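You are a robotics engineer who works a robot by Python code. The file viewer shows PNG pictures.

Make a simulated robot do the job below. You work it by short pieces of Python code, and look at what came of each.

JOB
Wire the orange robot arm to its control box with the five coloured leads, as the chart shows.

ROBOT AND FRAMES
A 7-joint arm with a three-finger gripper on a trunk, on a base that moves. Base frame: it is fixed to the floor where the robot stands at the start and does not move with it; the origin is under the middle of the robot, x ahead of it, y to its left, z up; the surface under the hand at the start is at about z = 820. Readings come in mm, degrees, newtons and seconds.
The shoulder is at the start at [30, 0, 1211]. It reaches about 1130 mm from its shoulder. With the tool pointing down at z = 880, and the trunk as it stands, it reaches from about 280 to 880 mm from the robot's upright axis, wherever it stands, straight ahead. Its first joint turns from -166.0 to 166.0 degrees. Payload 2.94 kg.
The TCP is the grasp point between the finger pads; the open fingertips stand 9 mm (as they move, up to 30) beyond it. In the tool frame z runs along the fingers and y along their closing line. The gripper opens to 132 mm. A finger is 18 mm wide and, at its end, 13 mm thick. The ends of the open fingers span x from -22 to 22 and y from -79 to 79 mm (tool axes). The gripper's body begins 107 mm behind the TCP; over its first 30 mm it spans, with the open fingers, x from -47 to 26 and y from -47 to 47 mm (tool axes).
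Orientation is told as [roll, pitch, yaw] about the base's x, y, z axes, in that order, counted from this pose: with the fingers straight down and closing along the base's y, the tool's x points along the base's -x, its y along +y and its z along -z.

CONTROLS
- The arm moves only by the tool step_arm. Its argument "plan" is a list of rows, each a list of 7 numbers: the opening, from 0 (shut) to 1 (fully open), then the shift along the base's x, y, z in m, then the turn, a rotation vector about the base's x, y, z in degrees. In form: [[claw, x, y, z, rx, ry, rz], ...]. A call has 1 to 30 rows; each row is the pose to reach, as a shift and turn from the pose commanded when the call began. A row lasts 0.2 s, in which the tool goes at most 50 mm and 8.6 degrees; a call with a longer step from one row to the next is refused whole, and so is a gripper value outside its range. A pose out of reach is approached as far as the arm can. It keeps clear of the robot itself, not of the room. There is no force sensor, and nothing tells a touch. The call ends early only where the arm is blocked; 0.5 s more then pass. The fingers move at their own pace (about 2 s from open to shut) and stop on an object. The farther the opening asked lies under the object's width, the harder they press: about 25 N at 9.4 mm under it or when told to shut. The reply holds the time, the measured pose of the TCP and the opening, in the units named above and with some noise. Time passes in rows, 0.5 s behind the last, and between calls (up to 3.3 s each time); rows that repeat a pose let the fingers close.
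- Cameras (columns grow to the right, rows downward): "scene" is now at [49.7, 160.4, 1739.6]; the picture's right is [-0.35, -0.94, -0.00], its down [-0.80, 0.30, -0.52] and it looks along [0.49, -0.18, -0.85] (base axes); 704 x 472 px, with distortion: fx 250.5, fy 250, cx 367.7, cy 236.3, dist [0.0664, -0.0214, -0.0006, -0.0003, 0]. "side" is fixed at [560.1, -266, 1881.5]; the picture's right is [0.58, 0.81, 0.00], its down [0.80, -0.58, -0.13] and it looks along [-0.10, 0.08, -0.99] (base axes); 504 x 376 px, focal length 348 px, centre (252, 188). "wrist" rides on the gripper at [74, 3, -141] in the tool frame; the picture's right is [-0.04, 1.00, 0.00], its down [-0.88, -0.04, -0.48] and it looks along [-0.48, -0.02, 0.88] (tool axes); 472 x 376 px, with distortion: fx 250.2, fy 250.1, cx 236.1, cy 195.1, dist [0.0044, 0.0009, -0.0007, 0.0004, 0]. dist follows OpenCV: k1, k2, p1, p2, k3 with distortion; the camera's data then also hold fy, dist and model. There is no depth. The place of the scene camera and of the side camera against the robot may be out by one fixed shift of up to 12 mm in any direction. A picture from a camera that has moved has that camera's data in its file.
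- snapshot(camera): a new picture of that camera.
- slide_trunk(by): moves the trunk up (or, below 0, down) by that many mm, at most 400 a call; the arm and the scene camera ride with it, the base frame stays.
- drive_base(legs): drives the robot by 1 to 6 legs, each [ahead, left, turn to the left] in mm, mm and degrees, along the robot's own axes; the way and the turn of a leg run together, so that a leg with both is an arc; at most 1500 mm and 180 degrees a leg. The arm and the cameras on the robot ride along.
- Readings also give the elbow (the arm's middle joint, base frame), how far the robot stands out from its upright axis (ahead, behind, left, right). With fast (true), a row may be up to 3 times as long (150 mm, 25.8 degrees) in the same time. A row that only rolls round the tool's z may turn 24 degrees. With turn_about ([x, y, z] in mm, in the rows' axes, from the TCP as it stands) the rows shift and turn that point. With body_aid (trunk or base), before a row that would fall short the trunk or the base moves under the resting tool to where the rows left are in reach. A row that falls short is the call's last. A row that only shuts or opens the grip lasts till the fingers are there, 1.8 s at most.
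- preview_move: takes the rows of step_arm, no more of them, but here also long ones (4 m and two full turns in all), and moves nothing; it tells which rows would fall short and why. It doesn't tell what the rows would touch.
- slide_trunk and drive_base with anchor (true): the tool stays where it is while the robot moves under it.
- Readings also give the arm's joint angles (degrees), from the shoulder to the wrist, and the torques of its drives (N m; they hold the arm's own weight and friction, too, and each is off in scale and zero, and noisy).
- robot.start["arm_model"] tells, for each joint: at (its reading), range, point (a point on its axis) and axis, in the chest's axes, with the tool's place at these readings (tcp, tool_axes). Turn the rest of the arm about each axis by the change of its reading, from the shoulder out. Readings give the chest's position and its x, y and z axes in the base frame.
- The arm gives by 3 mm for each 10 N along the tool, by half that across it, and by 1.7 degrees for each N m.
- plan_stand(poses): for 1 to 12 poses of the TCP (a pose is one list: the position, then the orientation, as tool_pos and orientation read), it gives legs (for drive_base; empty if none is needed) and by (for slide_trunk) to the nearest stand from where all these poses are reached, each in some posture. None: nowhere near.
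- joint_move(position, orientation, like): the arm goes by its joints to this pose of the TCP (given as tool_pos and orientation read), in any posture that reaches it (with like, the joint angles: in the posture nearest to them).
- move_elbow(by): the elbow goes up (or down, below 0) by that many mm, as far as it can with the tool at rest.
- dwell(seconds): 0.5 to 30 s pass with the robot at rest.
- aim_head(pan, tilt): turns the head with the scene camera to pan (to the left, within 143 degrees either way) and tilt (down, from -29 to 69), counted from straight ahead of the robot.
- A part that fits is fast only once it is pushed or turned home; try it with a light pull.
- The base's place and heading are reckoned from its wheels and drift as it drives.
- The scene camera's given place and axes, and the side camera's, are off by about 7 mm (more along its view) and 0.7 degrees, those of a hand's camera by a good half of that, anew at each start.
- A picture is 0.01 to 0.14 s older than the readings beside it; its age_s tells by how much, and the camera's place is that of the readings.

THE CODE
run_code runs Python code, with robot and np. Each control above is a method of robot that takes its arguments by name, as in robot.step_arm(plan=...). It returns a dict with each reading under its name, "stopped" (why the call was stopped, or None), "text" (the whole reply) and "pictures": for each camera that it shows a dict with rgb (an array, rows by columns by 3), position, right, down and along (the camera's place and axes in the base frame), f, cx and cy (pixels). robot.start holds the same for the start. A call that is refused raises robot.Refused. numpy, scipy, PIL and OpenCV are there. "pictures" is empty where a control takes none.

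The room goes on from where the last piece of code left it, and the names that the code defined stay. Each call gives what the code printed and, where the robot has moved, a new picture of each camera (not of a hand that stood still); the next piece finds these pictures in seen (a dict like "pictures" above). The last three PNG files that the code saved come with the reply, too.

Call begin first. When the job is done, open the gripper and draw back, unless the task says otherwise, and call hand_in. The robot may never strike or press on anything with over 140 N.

Request:
begin()

```text
The code runs in /workdir/runs/start0.
time_s: 0.0
tool_pos: [431.2, -331.8, 1172.0]
orientation: [0.1, 0.1, -0.1]
finger_gap: 132.0
joint angles: [39.7, 4.1, 18.9, 98.6, 0.1, 58.3, -39.7]
joint torques: [-0.41, -23.14, -21.34, -13.14, 0.18, 0.33, -0.16]
elbow: [139.2, -89.0, 1624.0]
trunk travel left (down, up): [-275.0, 265.0]
robot x, y, heading: [-0.1, -1.2, 0.0]
stands out: [495.0, 270.0, 272.0, 419.0]
chest position: [4.0, -1.7, 1209.9]
chest axes: [[1.0, 0.0, -0.0032], [0.0, 1.0, 0.0012], [0.0032, -0.0012, 1.0]]
head pan, tilt: [-20.3, 58.3]
at 0 s; pictures: scene, wrist, side
```

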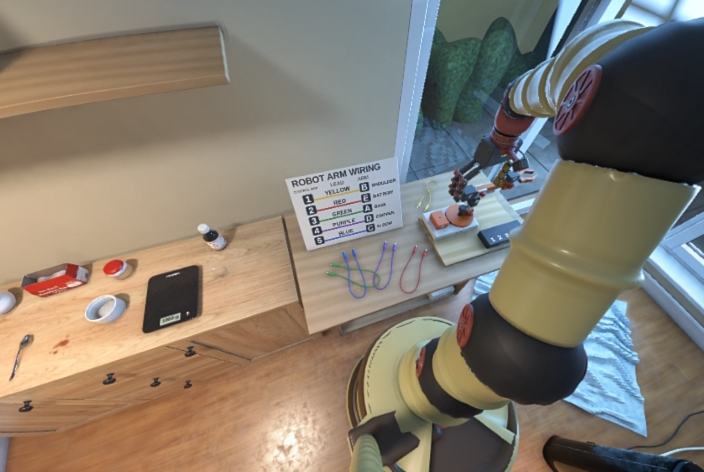

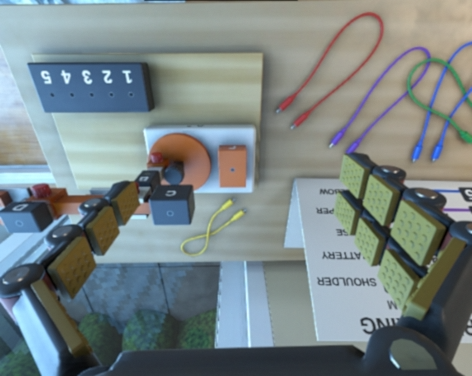

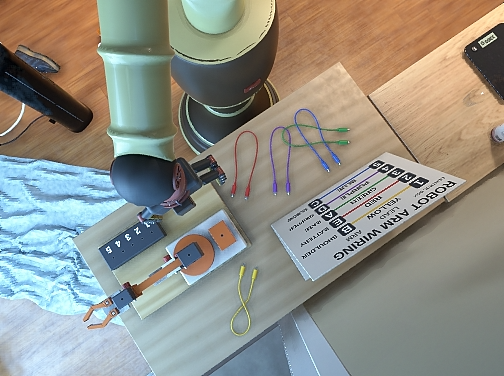

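```python
from PIL import Image
import cv2, json
print(robot.start.keys())
for k,v in robot.start.items():
    if k not in('pictures','text'): print(k,v)
P=robot.start['pictures']
for c in P:
    print(c,{k:v for k,v in P[c].items() if k!='rgb'})
def save(im,name,box=None,s=3):
    if isinstance(im,dict): im=im['rgb']
    I=Image.fromarray(np.asarray(im).astype(np.uint8))
    if box: I=I.crop(box)
    I=I.resize((int(I.width*s),int(I.height*s)),Image.BICUBIC); I.save(name)
save(P['scene'],'a.png',(270,130,550,320),5)
save(P['side'],'b.png',(60,80,480,376),3.3)
save(P['wrist'],'c.png',None,3)
```

```text
dict_keys(['stopped', 'text', 'time_s', 'tool_pos', 'orientation', 'finger_gap', 'joint angles', 'joint torques', 'elbow', 'trunk travel left (down, up)', 'robot x, y, heading', 'stands out', 'chest position', 'chest axes', 'head pan, tilt', 'pictures', 'arm_model'])
stopped None
time_s 0.0
tool_pos [431.2, -331.8, 1172.0]
orientation [0.1, 0.1, -0.1]
finger_gap 132.0
joint angles [39.7, 4.1, 18.9, 98.6, 0.1, 58.3, -39.7]
joint torques [-0.41, -23.14, -21.34, -13.14, 0.18, 0.33, -0.16]
elbow [139.2, -89.0, 1624.0]
trunk travel left (down, up) [-275.0, 265.0]
robot x, y, heading [-0.1, -1.2, 0.0]
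stands out [495.0, 270.0, 272.0, 419.0]
chest position [4.0, -1.7, 1209.9]
chest axes [[1.0, 0.0, -0.0032], [0.0, 1.0, 0.0012], [0.0032, -0.0012, 1.0]]
head pan, tilt [-20.3, 58.3]
arm_model {'at': [39.7, 4.14, 18.86, 98.59, 0.07, 58.31, -39.74], 'range': [[-164.0, 164.0], [-84.0, 118.0], [-26.0, 95.0], [2.0, 147.0], [-164.0, 164.0], [-115.0, 115.0], [-172.0, 172.0]], 'point': [[26.7, 1.3, -176.8], [26.2, 1.5, 1.2], [37.9, -8.5, 224.2], [133.9, -88.5, 414.2], [237.4, -174.4, 380.9], [421.8, -327.3, 234.6], [422.2, -327.4, 164.6]], 'axis': [[0.0032, -0.0012, -1.0], [0.6388, 0.7694, 0.0011], [0.6388, 0.7694, 0.0011], [0.6388, 0.7694, 0.0011], [0.657, -0.5448, -0.521], [0.6393, 0.7689, 0.0022], [0.0052, -0.0015, -1.0]], 'slides': [False, False, False, False, False, False, False], 'tcp': [423.2, -327.7, -33.4], 'tool_axes': [[-1.0, 0.0, -0.0052], [0.0, 1.0, -0.0015], [0.0052, -0.0015, -1.0]]}
scene {'position': array([  49.7,  160.4, 1739.6]), 'right': array([-3.468e-01, -9.379e-01, -1.000e-04]), 'down': array([-0.8001,  0.2959, -0.5219]), 'along': array([ 0.4895, -0.1809, -0.853 ]), 'f': 250.5, 'cx': 367.7, 'cy': 236.3, 'fy': 250.0, 'dist': array([ 0.0664, -0.0214, -0.0006, -0.0003,  0.    ]), 'model': 'radial', 'age_s': 0.107}
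wrist {'position': array([ 356.7, -329.1, 1311.9]), 'right': array([0.044 , 0.9991, 0.001 ]), 'down': array([ 0.8792, -0.0392,  0.4748]), 'along': array([ 0.4744, -0.02  , -0.88  ]), 'f': 250.2, 'cx': 236.1, 'cy': 195.1, 'fy': 250.1, 'dist': array([ 0.0044,  0.0009, -0.0007,  0.0004,  0.    ]), 'model': 'radial', 'age_s': 0.111}
side {'position': array([ 560.1, -266. , 1881.5]), 'right': array([0.585, 0.811, 0.   ]), 'down': array([ 0.8042, -0.5802, -0.1288]), 'along': array([-0.1045,  0.0754, -0.9917]), 'f': 347.8, 'cx': 252.0, 'cy': 188.0, 'age_s': 0.125}
at 0 s; pictures: a.png, b.png, c.png
```

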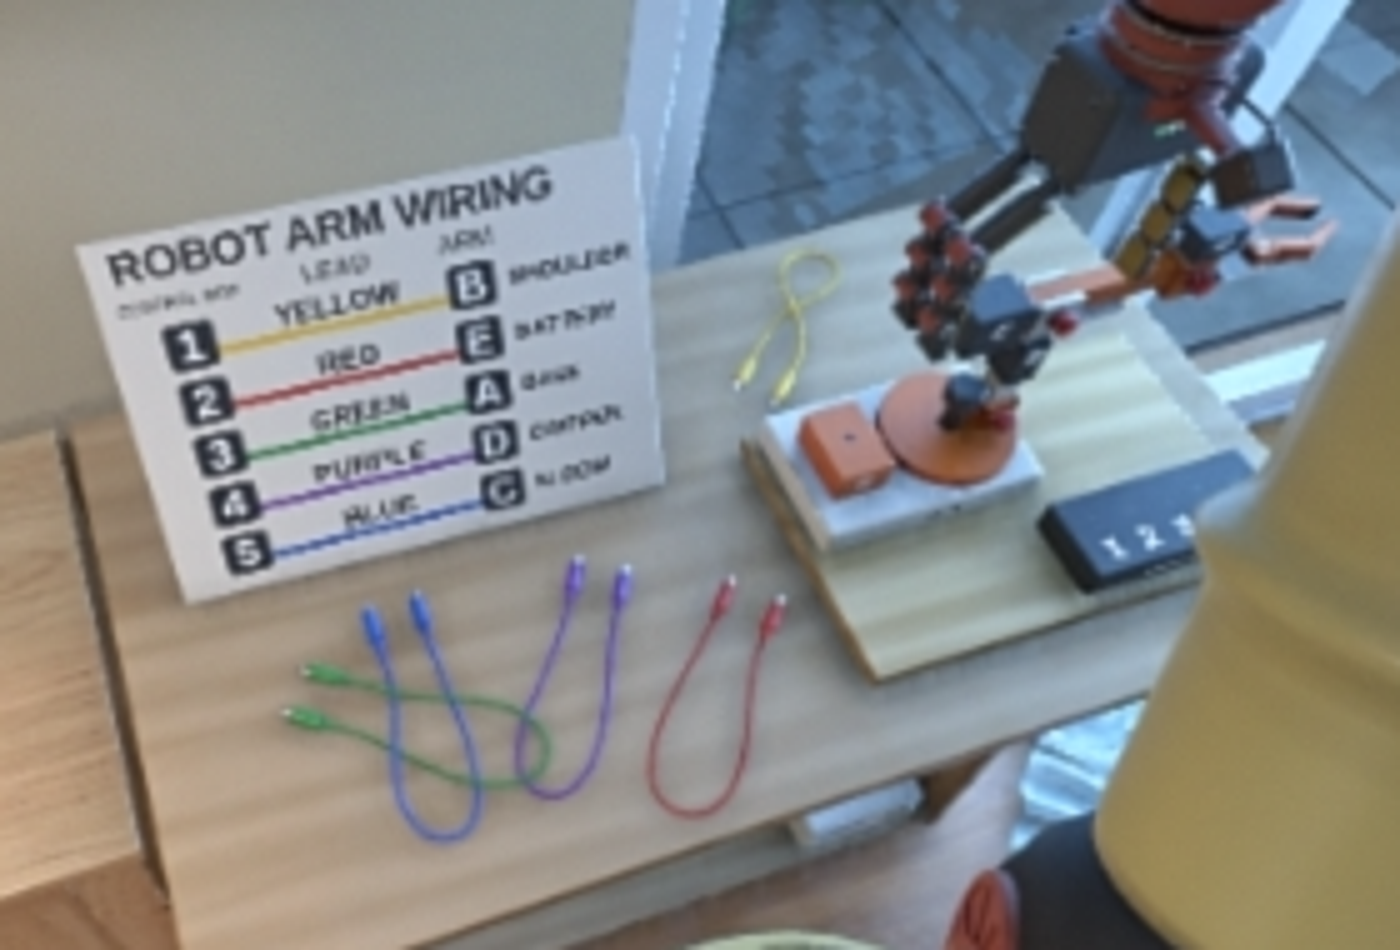

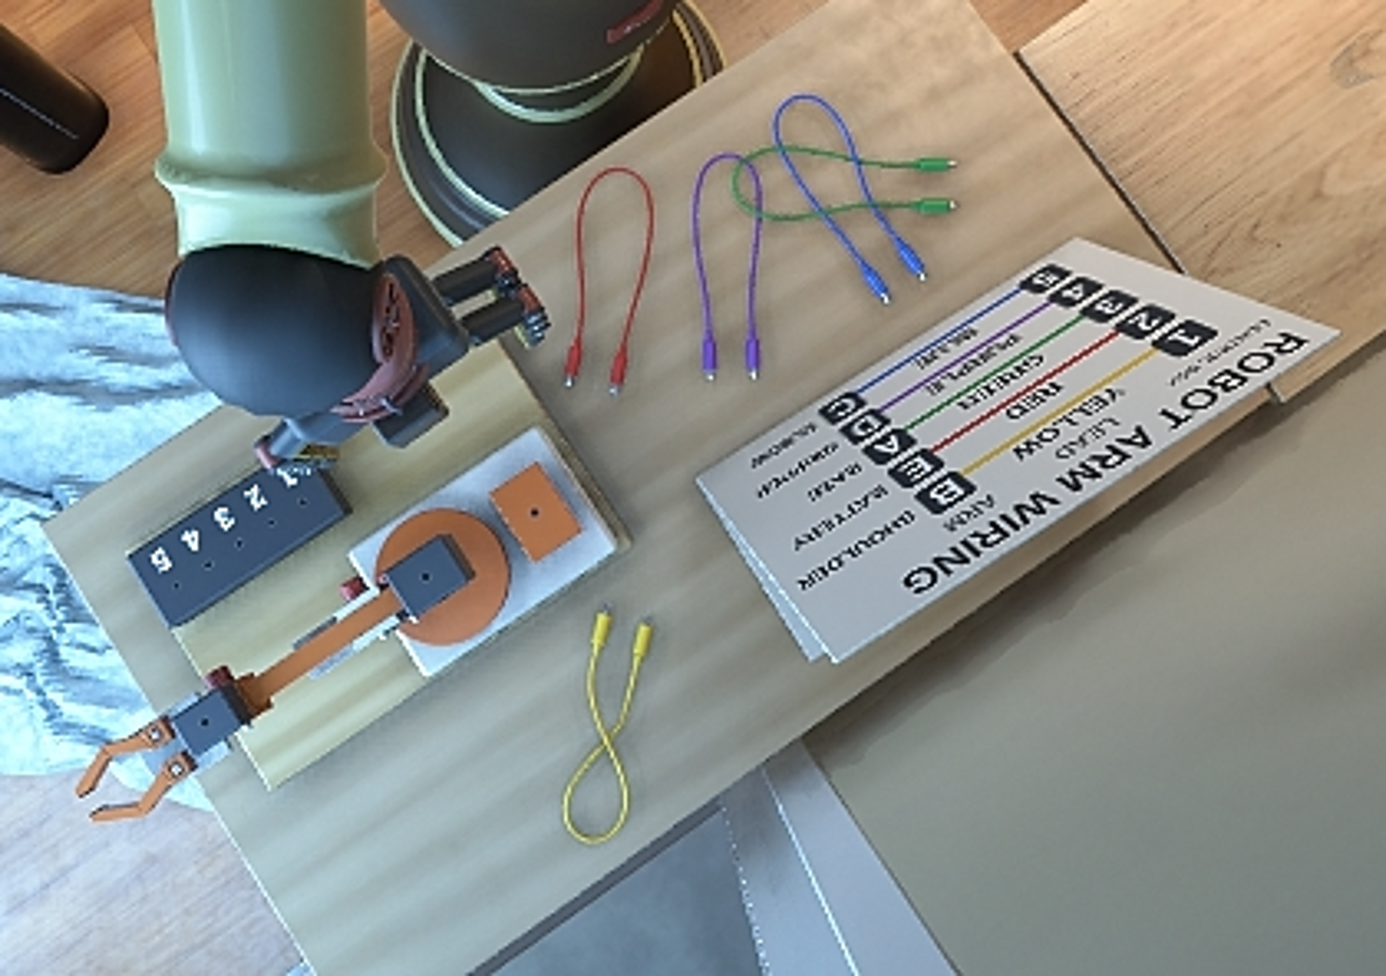

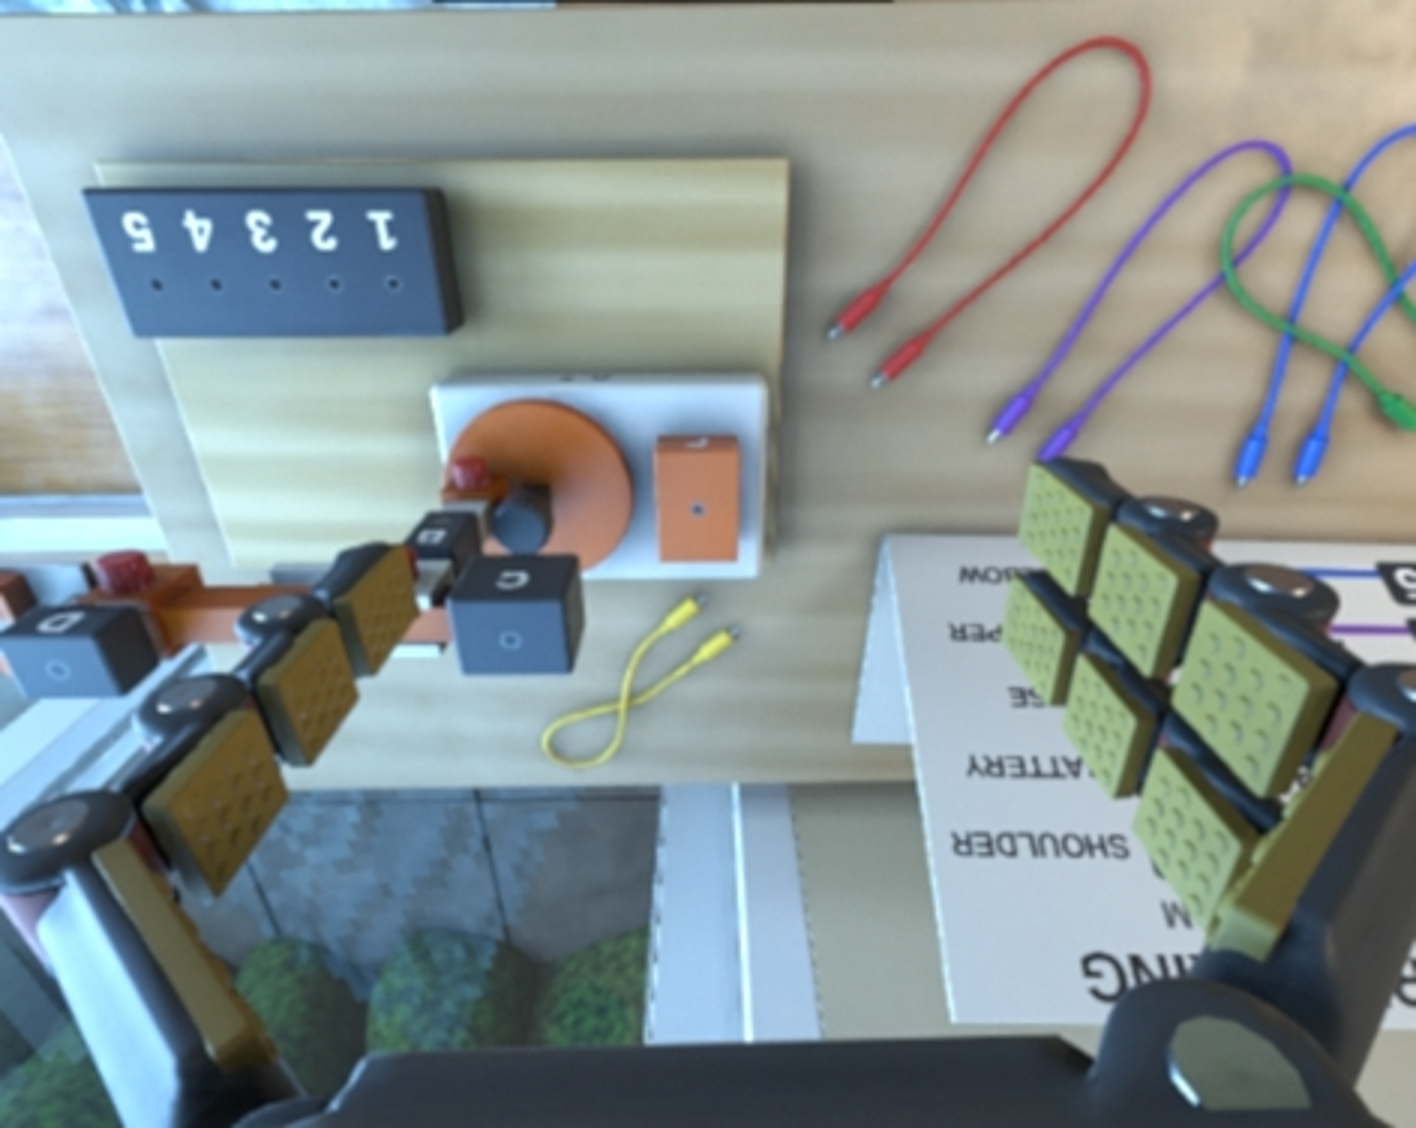

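```python
from scipy.spatial.transform import Rotation as Rot
from scipy.optimize import least_squares
np.set_printoptions(precision=2,suppress=True,linewidth=160)
R0=np.diag([-1.,1,-1])
def Rof(o): return Rot.from_euler('xyz',o,degrees=True).as_matrix()@R0
def Oof(R): return Rot.from_matrix(R@R0.T).as_euler('xyz',degrees=True)
def KD(c):
    K=np.array([[c['f'],0,c['cx']],[0,c.get('fy',c['f']),c['cy']],[0,0,1.]]); return K,np.array(c.get('dist',np.zeros(5)),float)
def CR(c):
    M=np.array([c['right'],c['down'],c['along']],float).T
    u,s,vt=np.linalg.svd(M); return u@vt
def ray(c,uv):
    K,D=KD(c); p=cv2.undistortPoints(np.array([[uv]],float),K,D)[0,0]
    d=CR(c)@np.array([p[0],p[1],1]); return np.array(c['position'],float),d/np.linalg.norm(d)
def proj(c,X):
    K,D=KD(c); X=np.atleast_2d(np.array(X,float)); Y=(X-np.array(c['position']))@CR(c)
    r=cv2.projectPoints(Y,np.zeros(3),np.zeros(3),K,D)[0][:,0]
    return r[0] if len(r)==1 else r
def onz(c,uv,z):
    o,d=ray(c,uv); return o+d*(z-o[2])/d[2]
def tri(obs):
    A=np.zeros((3,3));b=np.zeros(3);rs=[ray(c,uv) for c,uv in obs]
    for o,d in rs:
        M=np.eye(3)-np.outer(d,d);A+=M;b+=M@o
    X=np.linalg.solve(A,b)
    return X,np.array([np.linalg.norm(np.cross(X-o,d)) for o,d in rs])
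S0,W0,D0=P['scene'],P['wrist'],P['side']
def sd(x,y): return (60+x/3.3-0.35,80+y/3.3-0.35)
def wr(x,y): return (x/3-.33,y/3-.33)
def sc(x,y): return (270+x/5-.4,130+y/5-.4)
for n,a,b in [('1',(303,501),(393,284)),('3',(239,543),(275,285)),('5',(175,584),(156,285)),('orange',(535,513),(697,510)),('C',(426,577),(510,640)),('D',(206,722),(58,668)),('redtip',(569,384),(833,334)),('yel',(607,607),(703,598)),('bluetip',(885,299),(1241,483))]:
    print(n,tri([(D0,sd(*a)),(W0,wr(*b))]))
print(tri([(S0,sc(850,437)),(W0,wr(697,510))]))
for n,a in [('chart',(697,480)),('chart2',(1075,238)),('tabcorner',(43,523)),('boardc',(270,788)),('boardc2',(632,545))]: print(n,onz(D0,sd(*a),820))
print('charttop',tri([(D0,sd(835,662)),(S0,sc(632,135))]),tri([(D0,sd(1339,330)),(S0,sc(78,246))]))
```

```text
1 (array([ 394.39, -487.59,  913.92]), array([0.83, 0.83]))
3 (array([ 392.02, -551.12,  906.56]), array([2.34, 2.34]))
5 (array([ 389.16, -614.18,  902.33]), array([3.14, 3.14]))
orange (array([ 516.39, -339.21,  925.23]), array([3.39, 3.39]))
C (array([ 513.76, -414.62, 1059.14]), array([0.5, 0.5]))
D (array([ 508.58, -586.42, 1073.85]), array([2.08, 2.08]))
redtip (array([ 438.  , -254.28,  847.87]), array([4.87, 4.87]))
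yel (array([ 617.48, -341.07,  844.63]), array([3.56, 3.56]))
bluetip (array([546.85,  27.85, 833.07]), array([8.24, 8.24]))
(array([ 537.71, -345.25,  867.33]), array([2.88, 2.88]))
chart [ 573.88 -205.33  820.  ]
chart2 [599.34 218.92 820.  ]
tabcorner [ 255.18 -714.03  820.  ]
boardc [ 571.54 -674.22  820.  ]
boardc2 [ 586.79 -288.35  820.  ]
charttop (array([ 729.93, -212.22, 1070.86]), array([5.03, 5.03])) (array([ 751.37,  210.67, 1081.43]), array([1.6, 1.6]))
at 0 s; pictures: none, as the robot has not moved
```

```python
CMD={'p':np.array([431.2,-331.8,1172.0]),'R':Rof([0,0,0]),'g':1.0}
LAST={'r':robot.start}
VIEWS={}
def rowsfor(wps,v=35,w=7):
    # wps: list of (p,R,g); returns list of absolute poses
    p,R=CMD['p'].copy(),CMD['R'].copy(); out=[]
    for (q,Q,g) in wps:
        q=np.array(q,float); rv=Rot.from_matrix(Q@R.T).as_rotvec()
        n=max(1,int(np.ceil(max(np.linalg.norm(q-p)/v,np.degrees(np.linalg.norm(rv))/w)-1e-9)))
        for i in range(1,n+1):
            t=i/n; out.append((p+(q-p)*t,Rot.from_rotvec(rv*t).as_matrix()@R,g))
        p,R=q,Q
    return out
def rel(ps):
    return [[float(g),*((p-CMD['p'])/1000).tolist(),*Rot.from_matrix(R@CMD['R'].T).as_rotvec(degrees=True).tolist()] for p,R,g in ps]
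def run(ps,quiet=False,**kw):
    r=None
    for i in range(0,len(ps),30):
        ch=ps[i:i+30]
        r=robot.step_arm(plan=rel(ch),**kw); LAST['r']=r
        CMD['p'],CMD['R'],CMD['g']=ch[-1][0].copy(),ch[-1][1].copy(),ch[-1][2]
        ep=np.array(r['tool_pos'])-CMD['p']; er=Rot.from_matrix(Rof(r['orientation'])@CMD['R'].T).as_rotvec(degrees=True)
        if r['stopped'] or np.linalg.norm(ep)>8:
            print('!!! STOP/short',r['text']); 
            raise RuntimeError('stopped')
    if not quiet: print('t',r['time_s'],'pos',r['tool_pos'],'ori',r['orientation'],'gap',r['finger_gap'],'err',ep,er,'J',r['joint angles'])
    return r
def go(p=None,R=None,g=None,v=35,w=7,hold=0,quiet=False,**kw):
    p=CMD['p'] if p is None else np.array(p,float); R=CMD['R'] if R is None else (Rof(R) if np.shape(R)==(3,) else R); g=CMD['g'] if g is None else g
    ps=rowsfor([(p,R,g)],v,w); ps+= [ps[-1]]*hold
    return run(ps,quiet,**kw)
def prev(wps):
    ps=[(np.array(p,float),(Rof(R) if np.shape(R)==(3,) else R),CMD['g']) for p,R in wps]
    r=robot.preview_move(plan=rel(ps)); print(r['text']); return r
def snap(name=None,cam='wrist'):
    r=robot.snapshot(camera=cam); c=r['pictures'][cam]; c['tp']=np.array(r.get('tool_pos',LAST['r']['tool_pos'])); c['to']=np.array(r.get('orientation',LAST['r']['orientation'])); c['cp']=CMD['p'].copy(); c['cR']=CMD['R'].copy()
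    if name: VIEWS[name]=c
    return c
r=robot.snapshot(camera='wrist'); print(r['text']); print(r.keys())
snap('v0')
prev([([400,-450,1172],[0,0,0]),([380,-560,1172],[0,0,0])])
```

```text
taken
dict_keys(['stopped', 'text', 'taken', 'pictures'])
every row is in reach
at 0 s; pictures: scene, wrist, side
```

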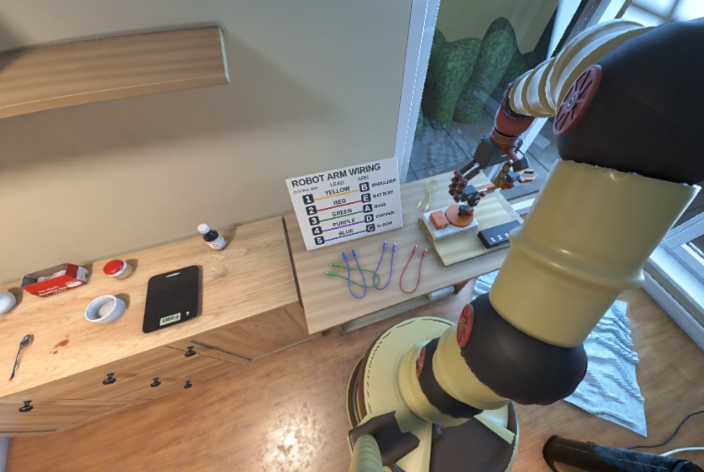

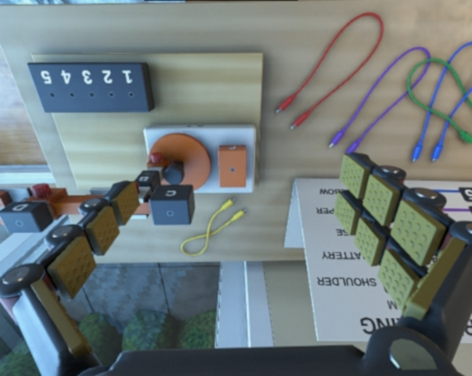

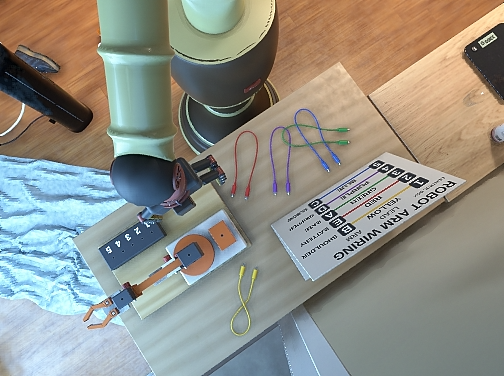

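```python
go([431,-480,1172]); snap('v1')
go([330,-480,1172]); snap('v2')
go([330,-430,1020]); snap('v3')
save(VIEWS['v1'],'a.png',None,2.5);save(VIEWS['v2'],'b.png',None,2.5);save(VIEWS['v3'],'c.png',None,3)
```

```text
t 2.2 pos [429.9, -478.9, 1174.2] ori [0.1, 0.1, -0.1] gap 132.0 err [-1.1  1.1  2.2] [ 0.1  0.1 -0.1] J [50.3, 18.3, 15.3, 82.1, 0.0, 64.2, -50.3]
t 4.0 pos [327.8, -477.7, 1176.5] ori [0.1, 0.1, -0.1] gap 132.0 err [-2.2  2.3  4.5] [ 0.1  0.1 -0.1] J [58.2, 9.8, 17.8, 91.4, 0.0, 61.0, -58.2]
t 6.0 pos [330.4, -428.7, 1024.3] ori [0.1, 0.1, -0.1] gap 132.0 err [0.4 1.3 4.3] [ 0.1  0.1 -0.1] J [55.1, 11.2, 27.7, 100.0, 0.0, 41.0, -55.1]
at 6 s; pictures: scene, wrist, side, a.png, b.png, c.png
```

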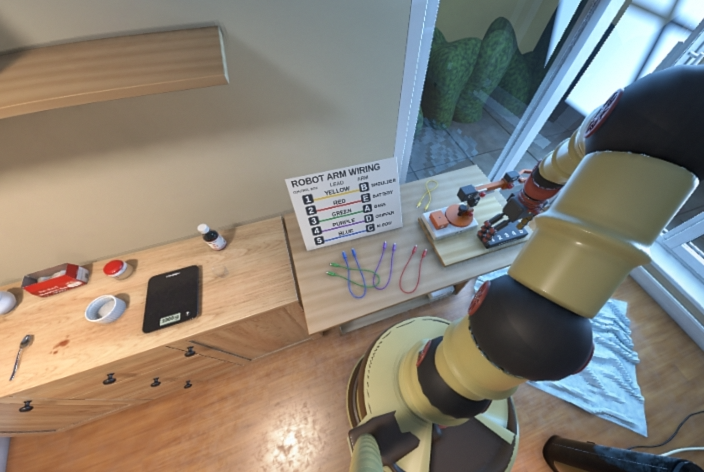

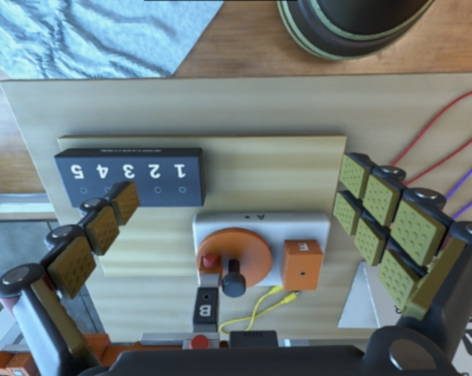

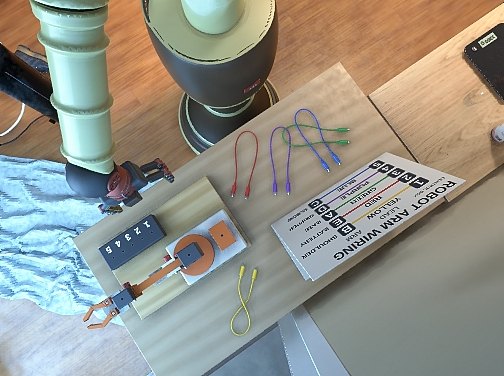

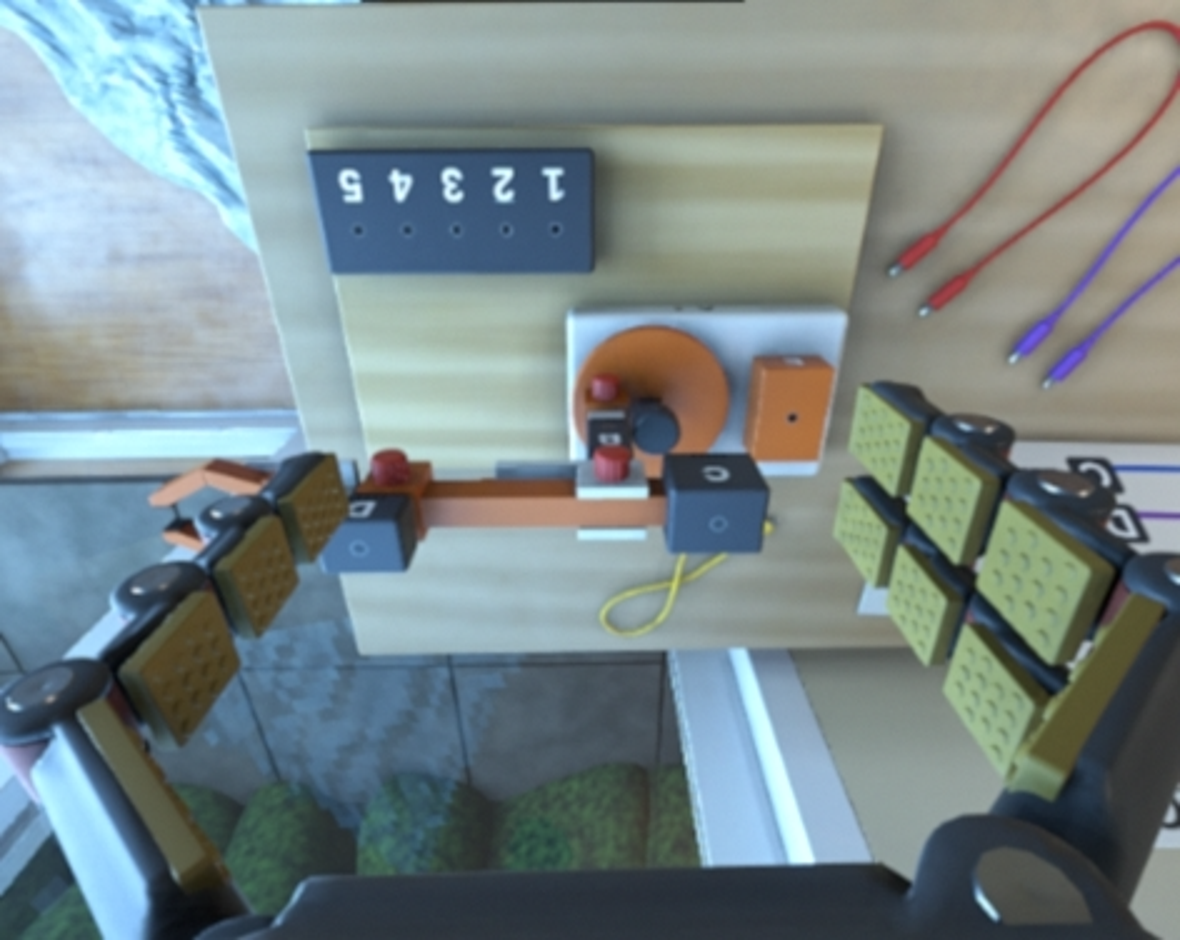

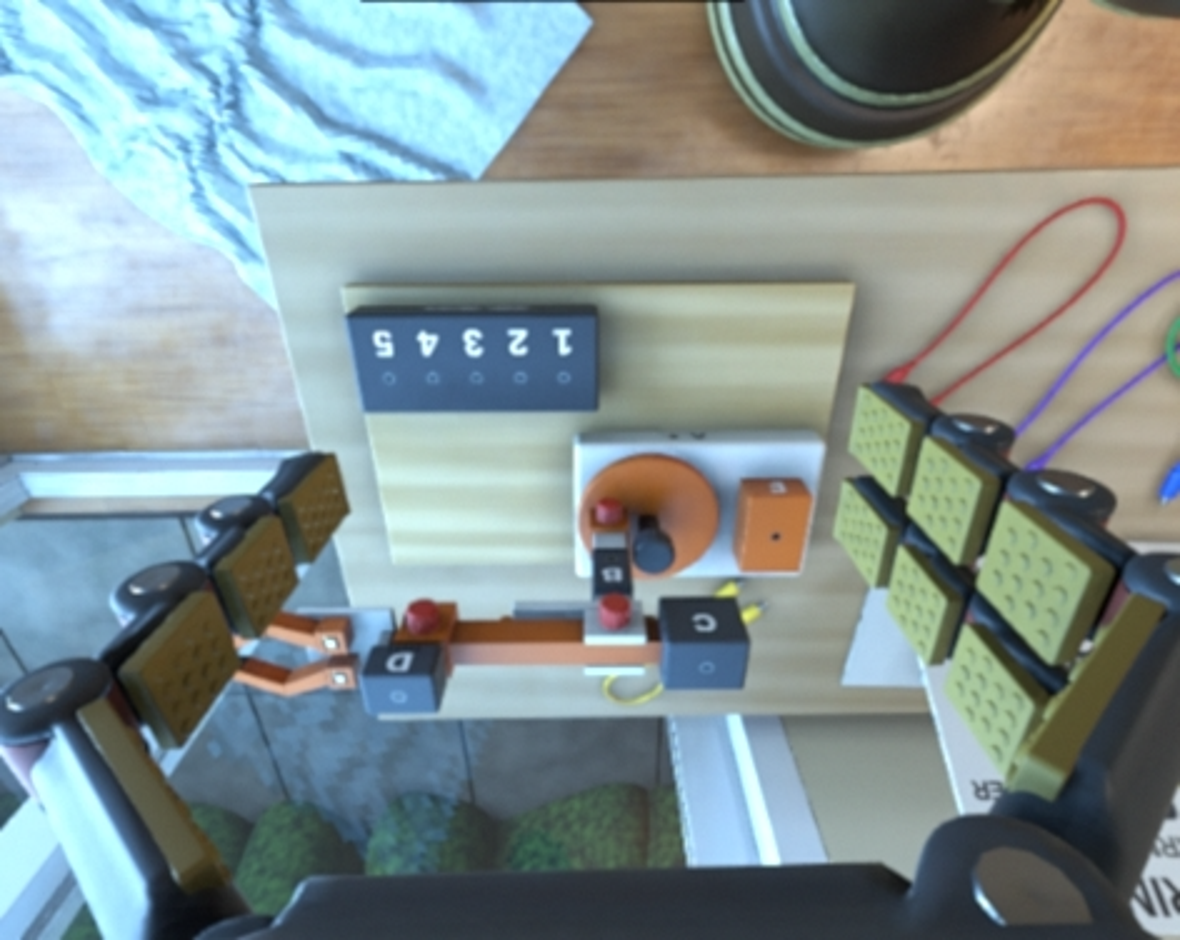

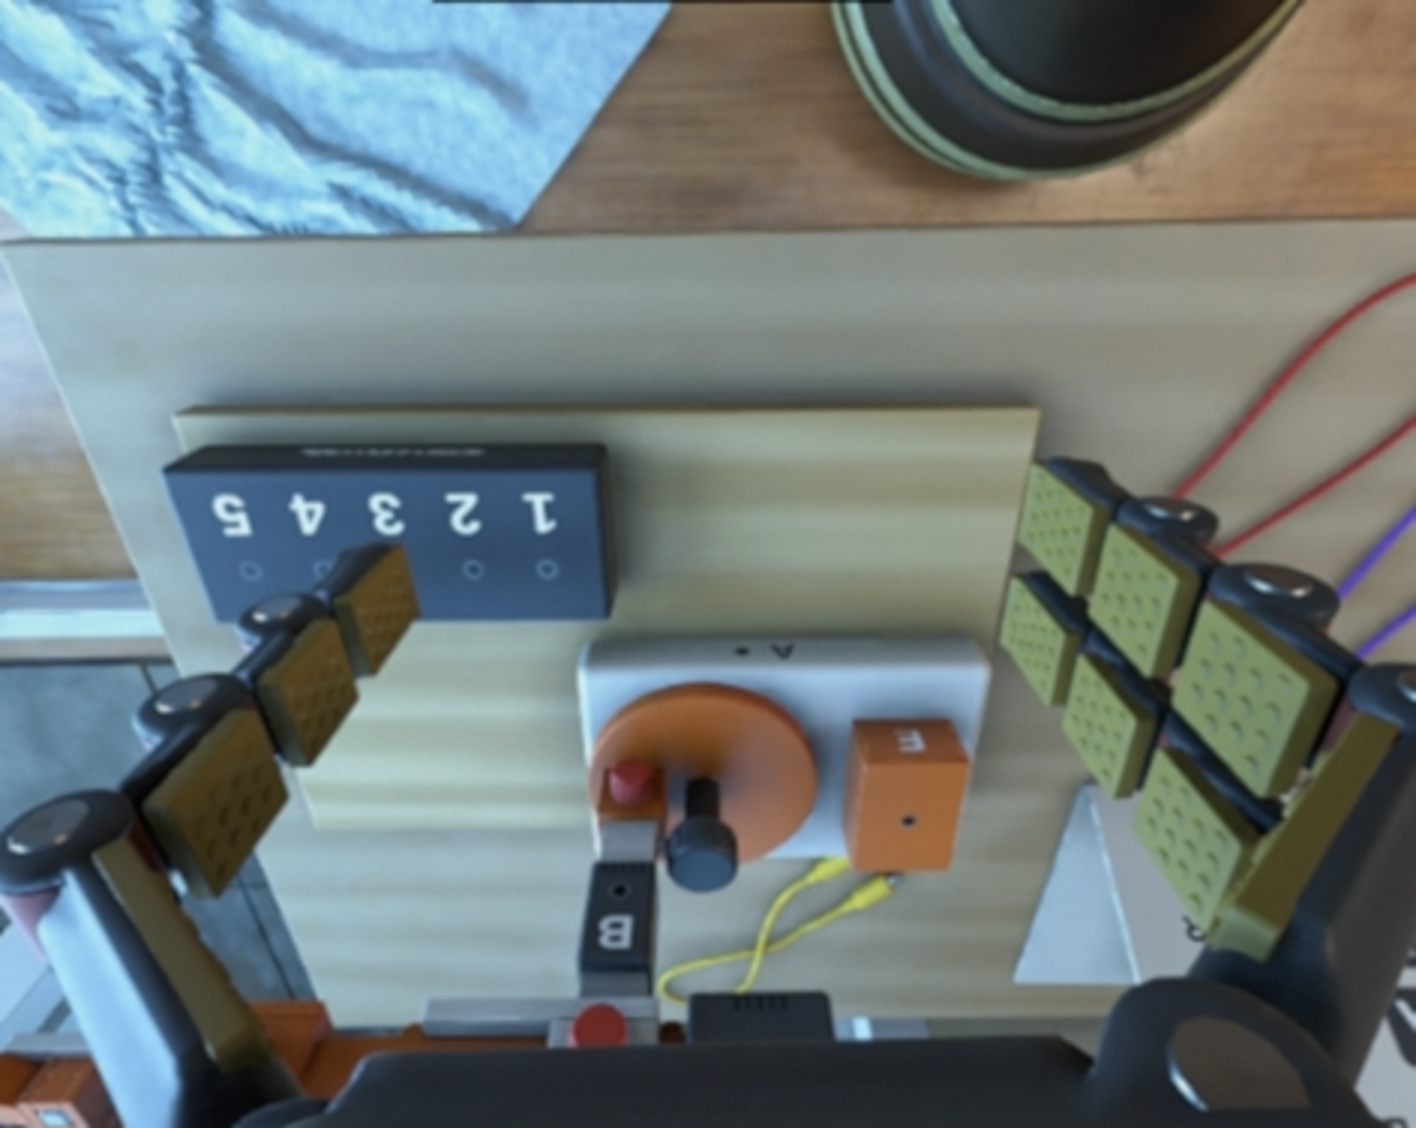

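```python
for i in range(4):
    r=robot.dwell(seconds=0.5); print(r['tool_pos'],r['orientation'],r['chest position'],r['chest axes'][0],r['joint torques'])
print(r['text'])
prev([([360,-430,1000],[0,-40,0]),([360,-480,960],[0,-40,0]),([340,-550,900],[0,-90,0])])
```

```text
[329.9, -428.6, 1024.3] [0.1, 0.1, -0.1] [3.8, -1.8, 1209.8] [1.0, 0.0, -0.0027] [-0.91, -25.42, -22.05, -11.17, 0.18, 0.38, -0.17]
[329.9, -428.7, 1024.3] [0.1, 0.1, -0.1] [3.8, -1.8, 1209.8] [1.0, 0.0, -0.0027] [0.0, -25.95, -21.89, -11.03, 0.08, 0.4, -0.26]
[329.9, -428.7, 1024.3] [0.1, 0.1, -0.1] [3.8, -1.8, 1209.8] [1.0, 0.0, -0.0027] [-0.31, -26.03, -22.0, -11.07, 0.16, 0.41, -0.28]
[329.9, -428.7, 1024.3] [0.1, 0.1, -0.1] [3.8, -1.8, 1209.8] [1.0, 0.0, -0.0027] [-0.55, -25.36, -22.5, -10.89, 0.18, 0.42, -0.23]
time_s: 8.1
tool_pos: [329.9, -428.7, 1024.3]
orientation: [0.1, 0.1, -0.1]
finger_gap: 132.0
joint angles: [55.2, 11.2, 27.7, 100.1, 0.0, 41.0, -55.2]
joint torques: [-0.55, -25.36, -22.5, -10.89, 0.18, 0.42, -0.23]
elbow: [151.2, -176.3, 1580.0]
trunk travel left (down, up): [-275.0, 265.0]
robot x, y, heading: [-0.1, -1.2, 0.0]
stands out: [394.0, 270.0, 270.0, 516.0]
chest position: [3.8, -1.8, 1209.8]
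chest axes: [[1.0, 0.0, -0.0027], [0.0, 1.0, 0.0022], [0.0027, -0.0022, 1.0]]
head pan, tilt: [-20.3, 58.3]
every row is in reach
at 8 s; pictures: scene, wrist, side
```

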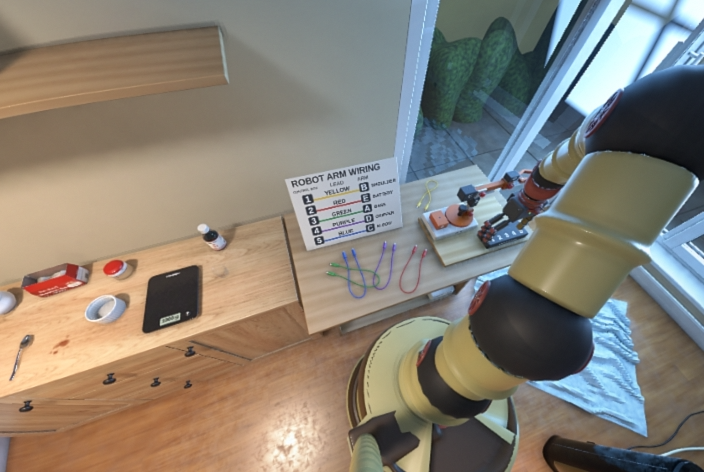

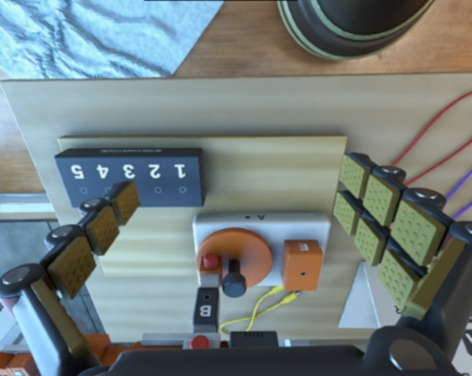

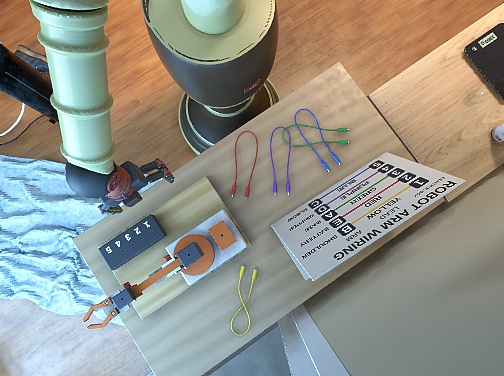

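```python
go([370,-430,1010],[0,-40,0],hold=2); snap('v4')
go([385,-400,950],[0,-40,0],hold=2); snap('v5')
go([385,-540,990],[0,-30,0],hold=2); snap('v6')
save(VIEWS['v4'],'a.png',None,3);save(VIEWS['v5'],'b.png',None,3);save(VIEWS['v6'],'c.png',None,3)
```

```text
t 9.9 pos [368.4, -428.6, 1010.7] ori [-0.3, -40.0, 0.0] gap 132.0 err [-1.6  1.4  0.7] [-0.23  0.   -0.19] J [69.0, 0.4, 49.8, 97.5, 70.7, 39.4, -129.0]
t 11.5 pos [383.4, -397.8, 948.0] ori [0.2, -39.9, 0.0] gap 132.0 err [-1.6  2.2 -2. ] [0.15 0.1  0.13] J [65.7, 2.4, 57.0, 95.8, 82.2, 36.3, -139.9]
t 13.2 pos [383.7, -542.0, 991.0] ori [0.3, -30.0, -0.3] gap 132.0 err [-1.3 -2.   1. ] [ 0.26 -0.   -0.15] J [68.0, 19.5, 35.8, 84.6, 48.3, 38.4, -106.1]
at 13 s; pictures: scene, wrist, side, a.png, b.png, c.png
```

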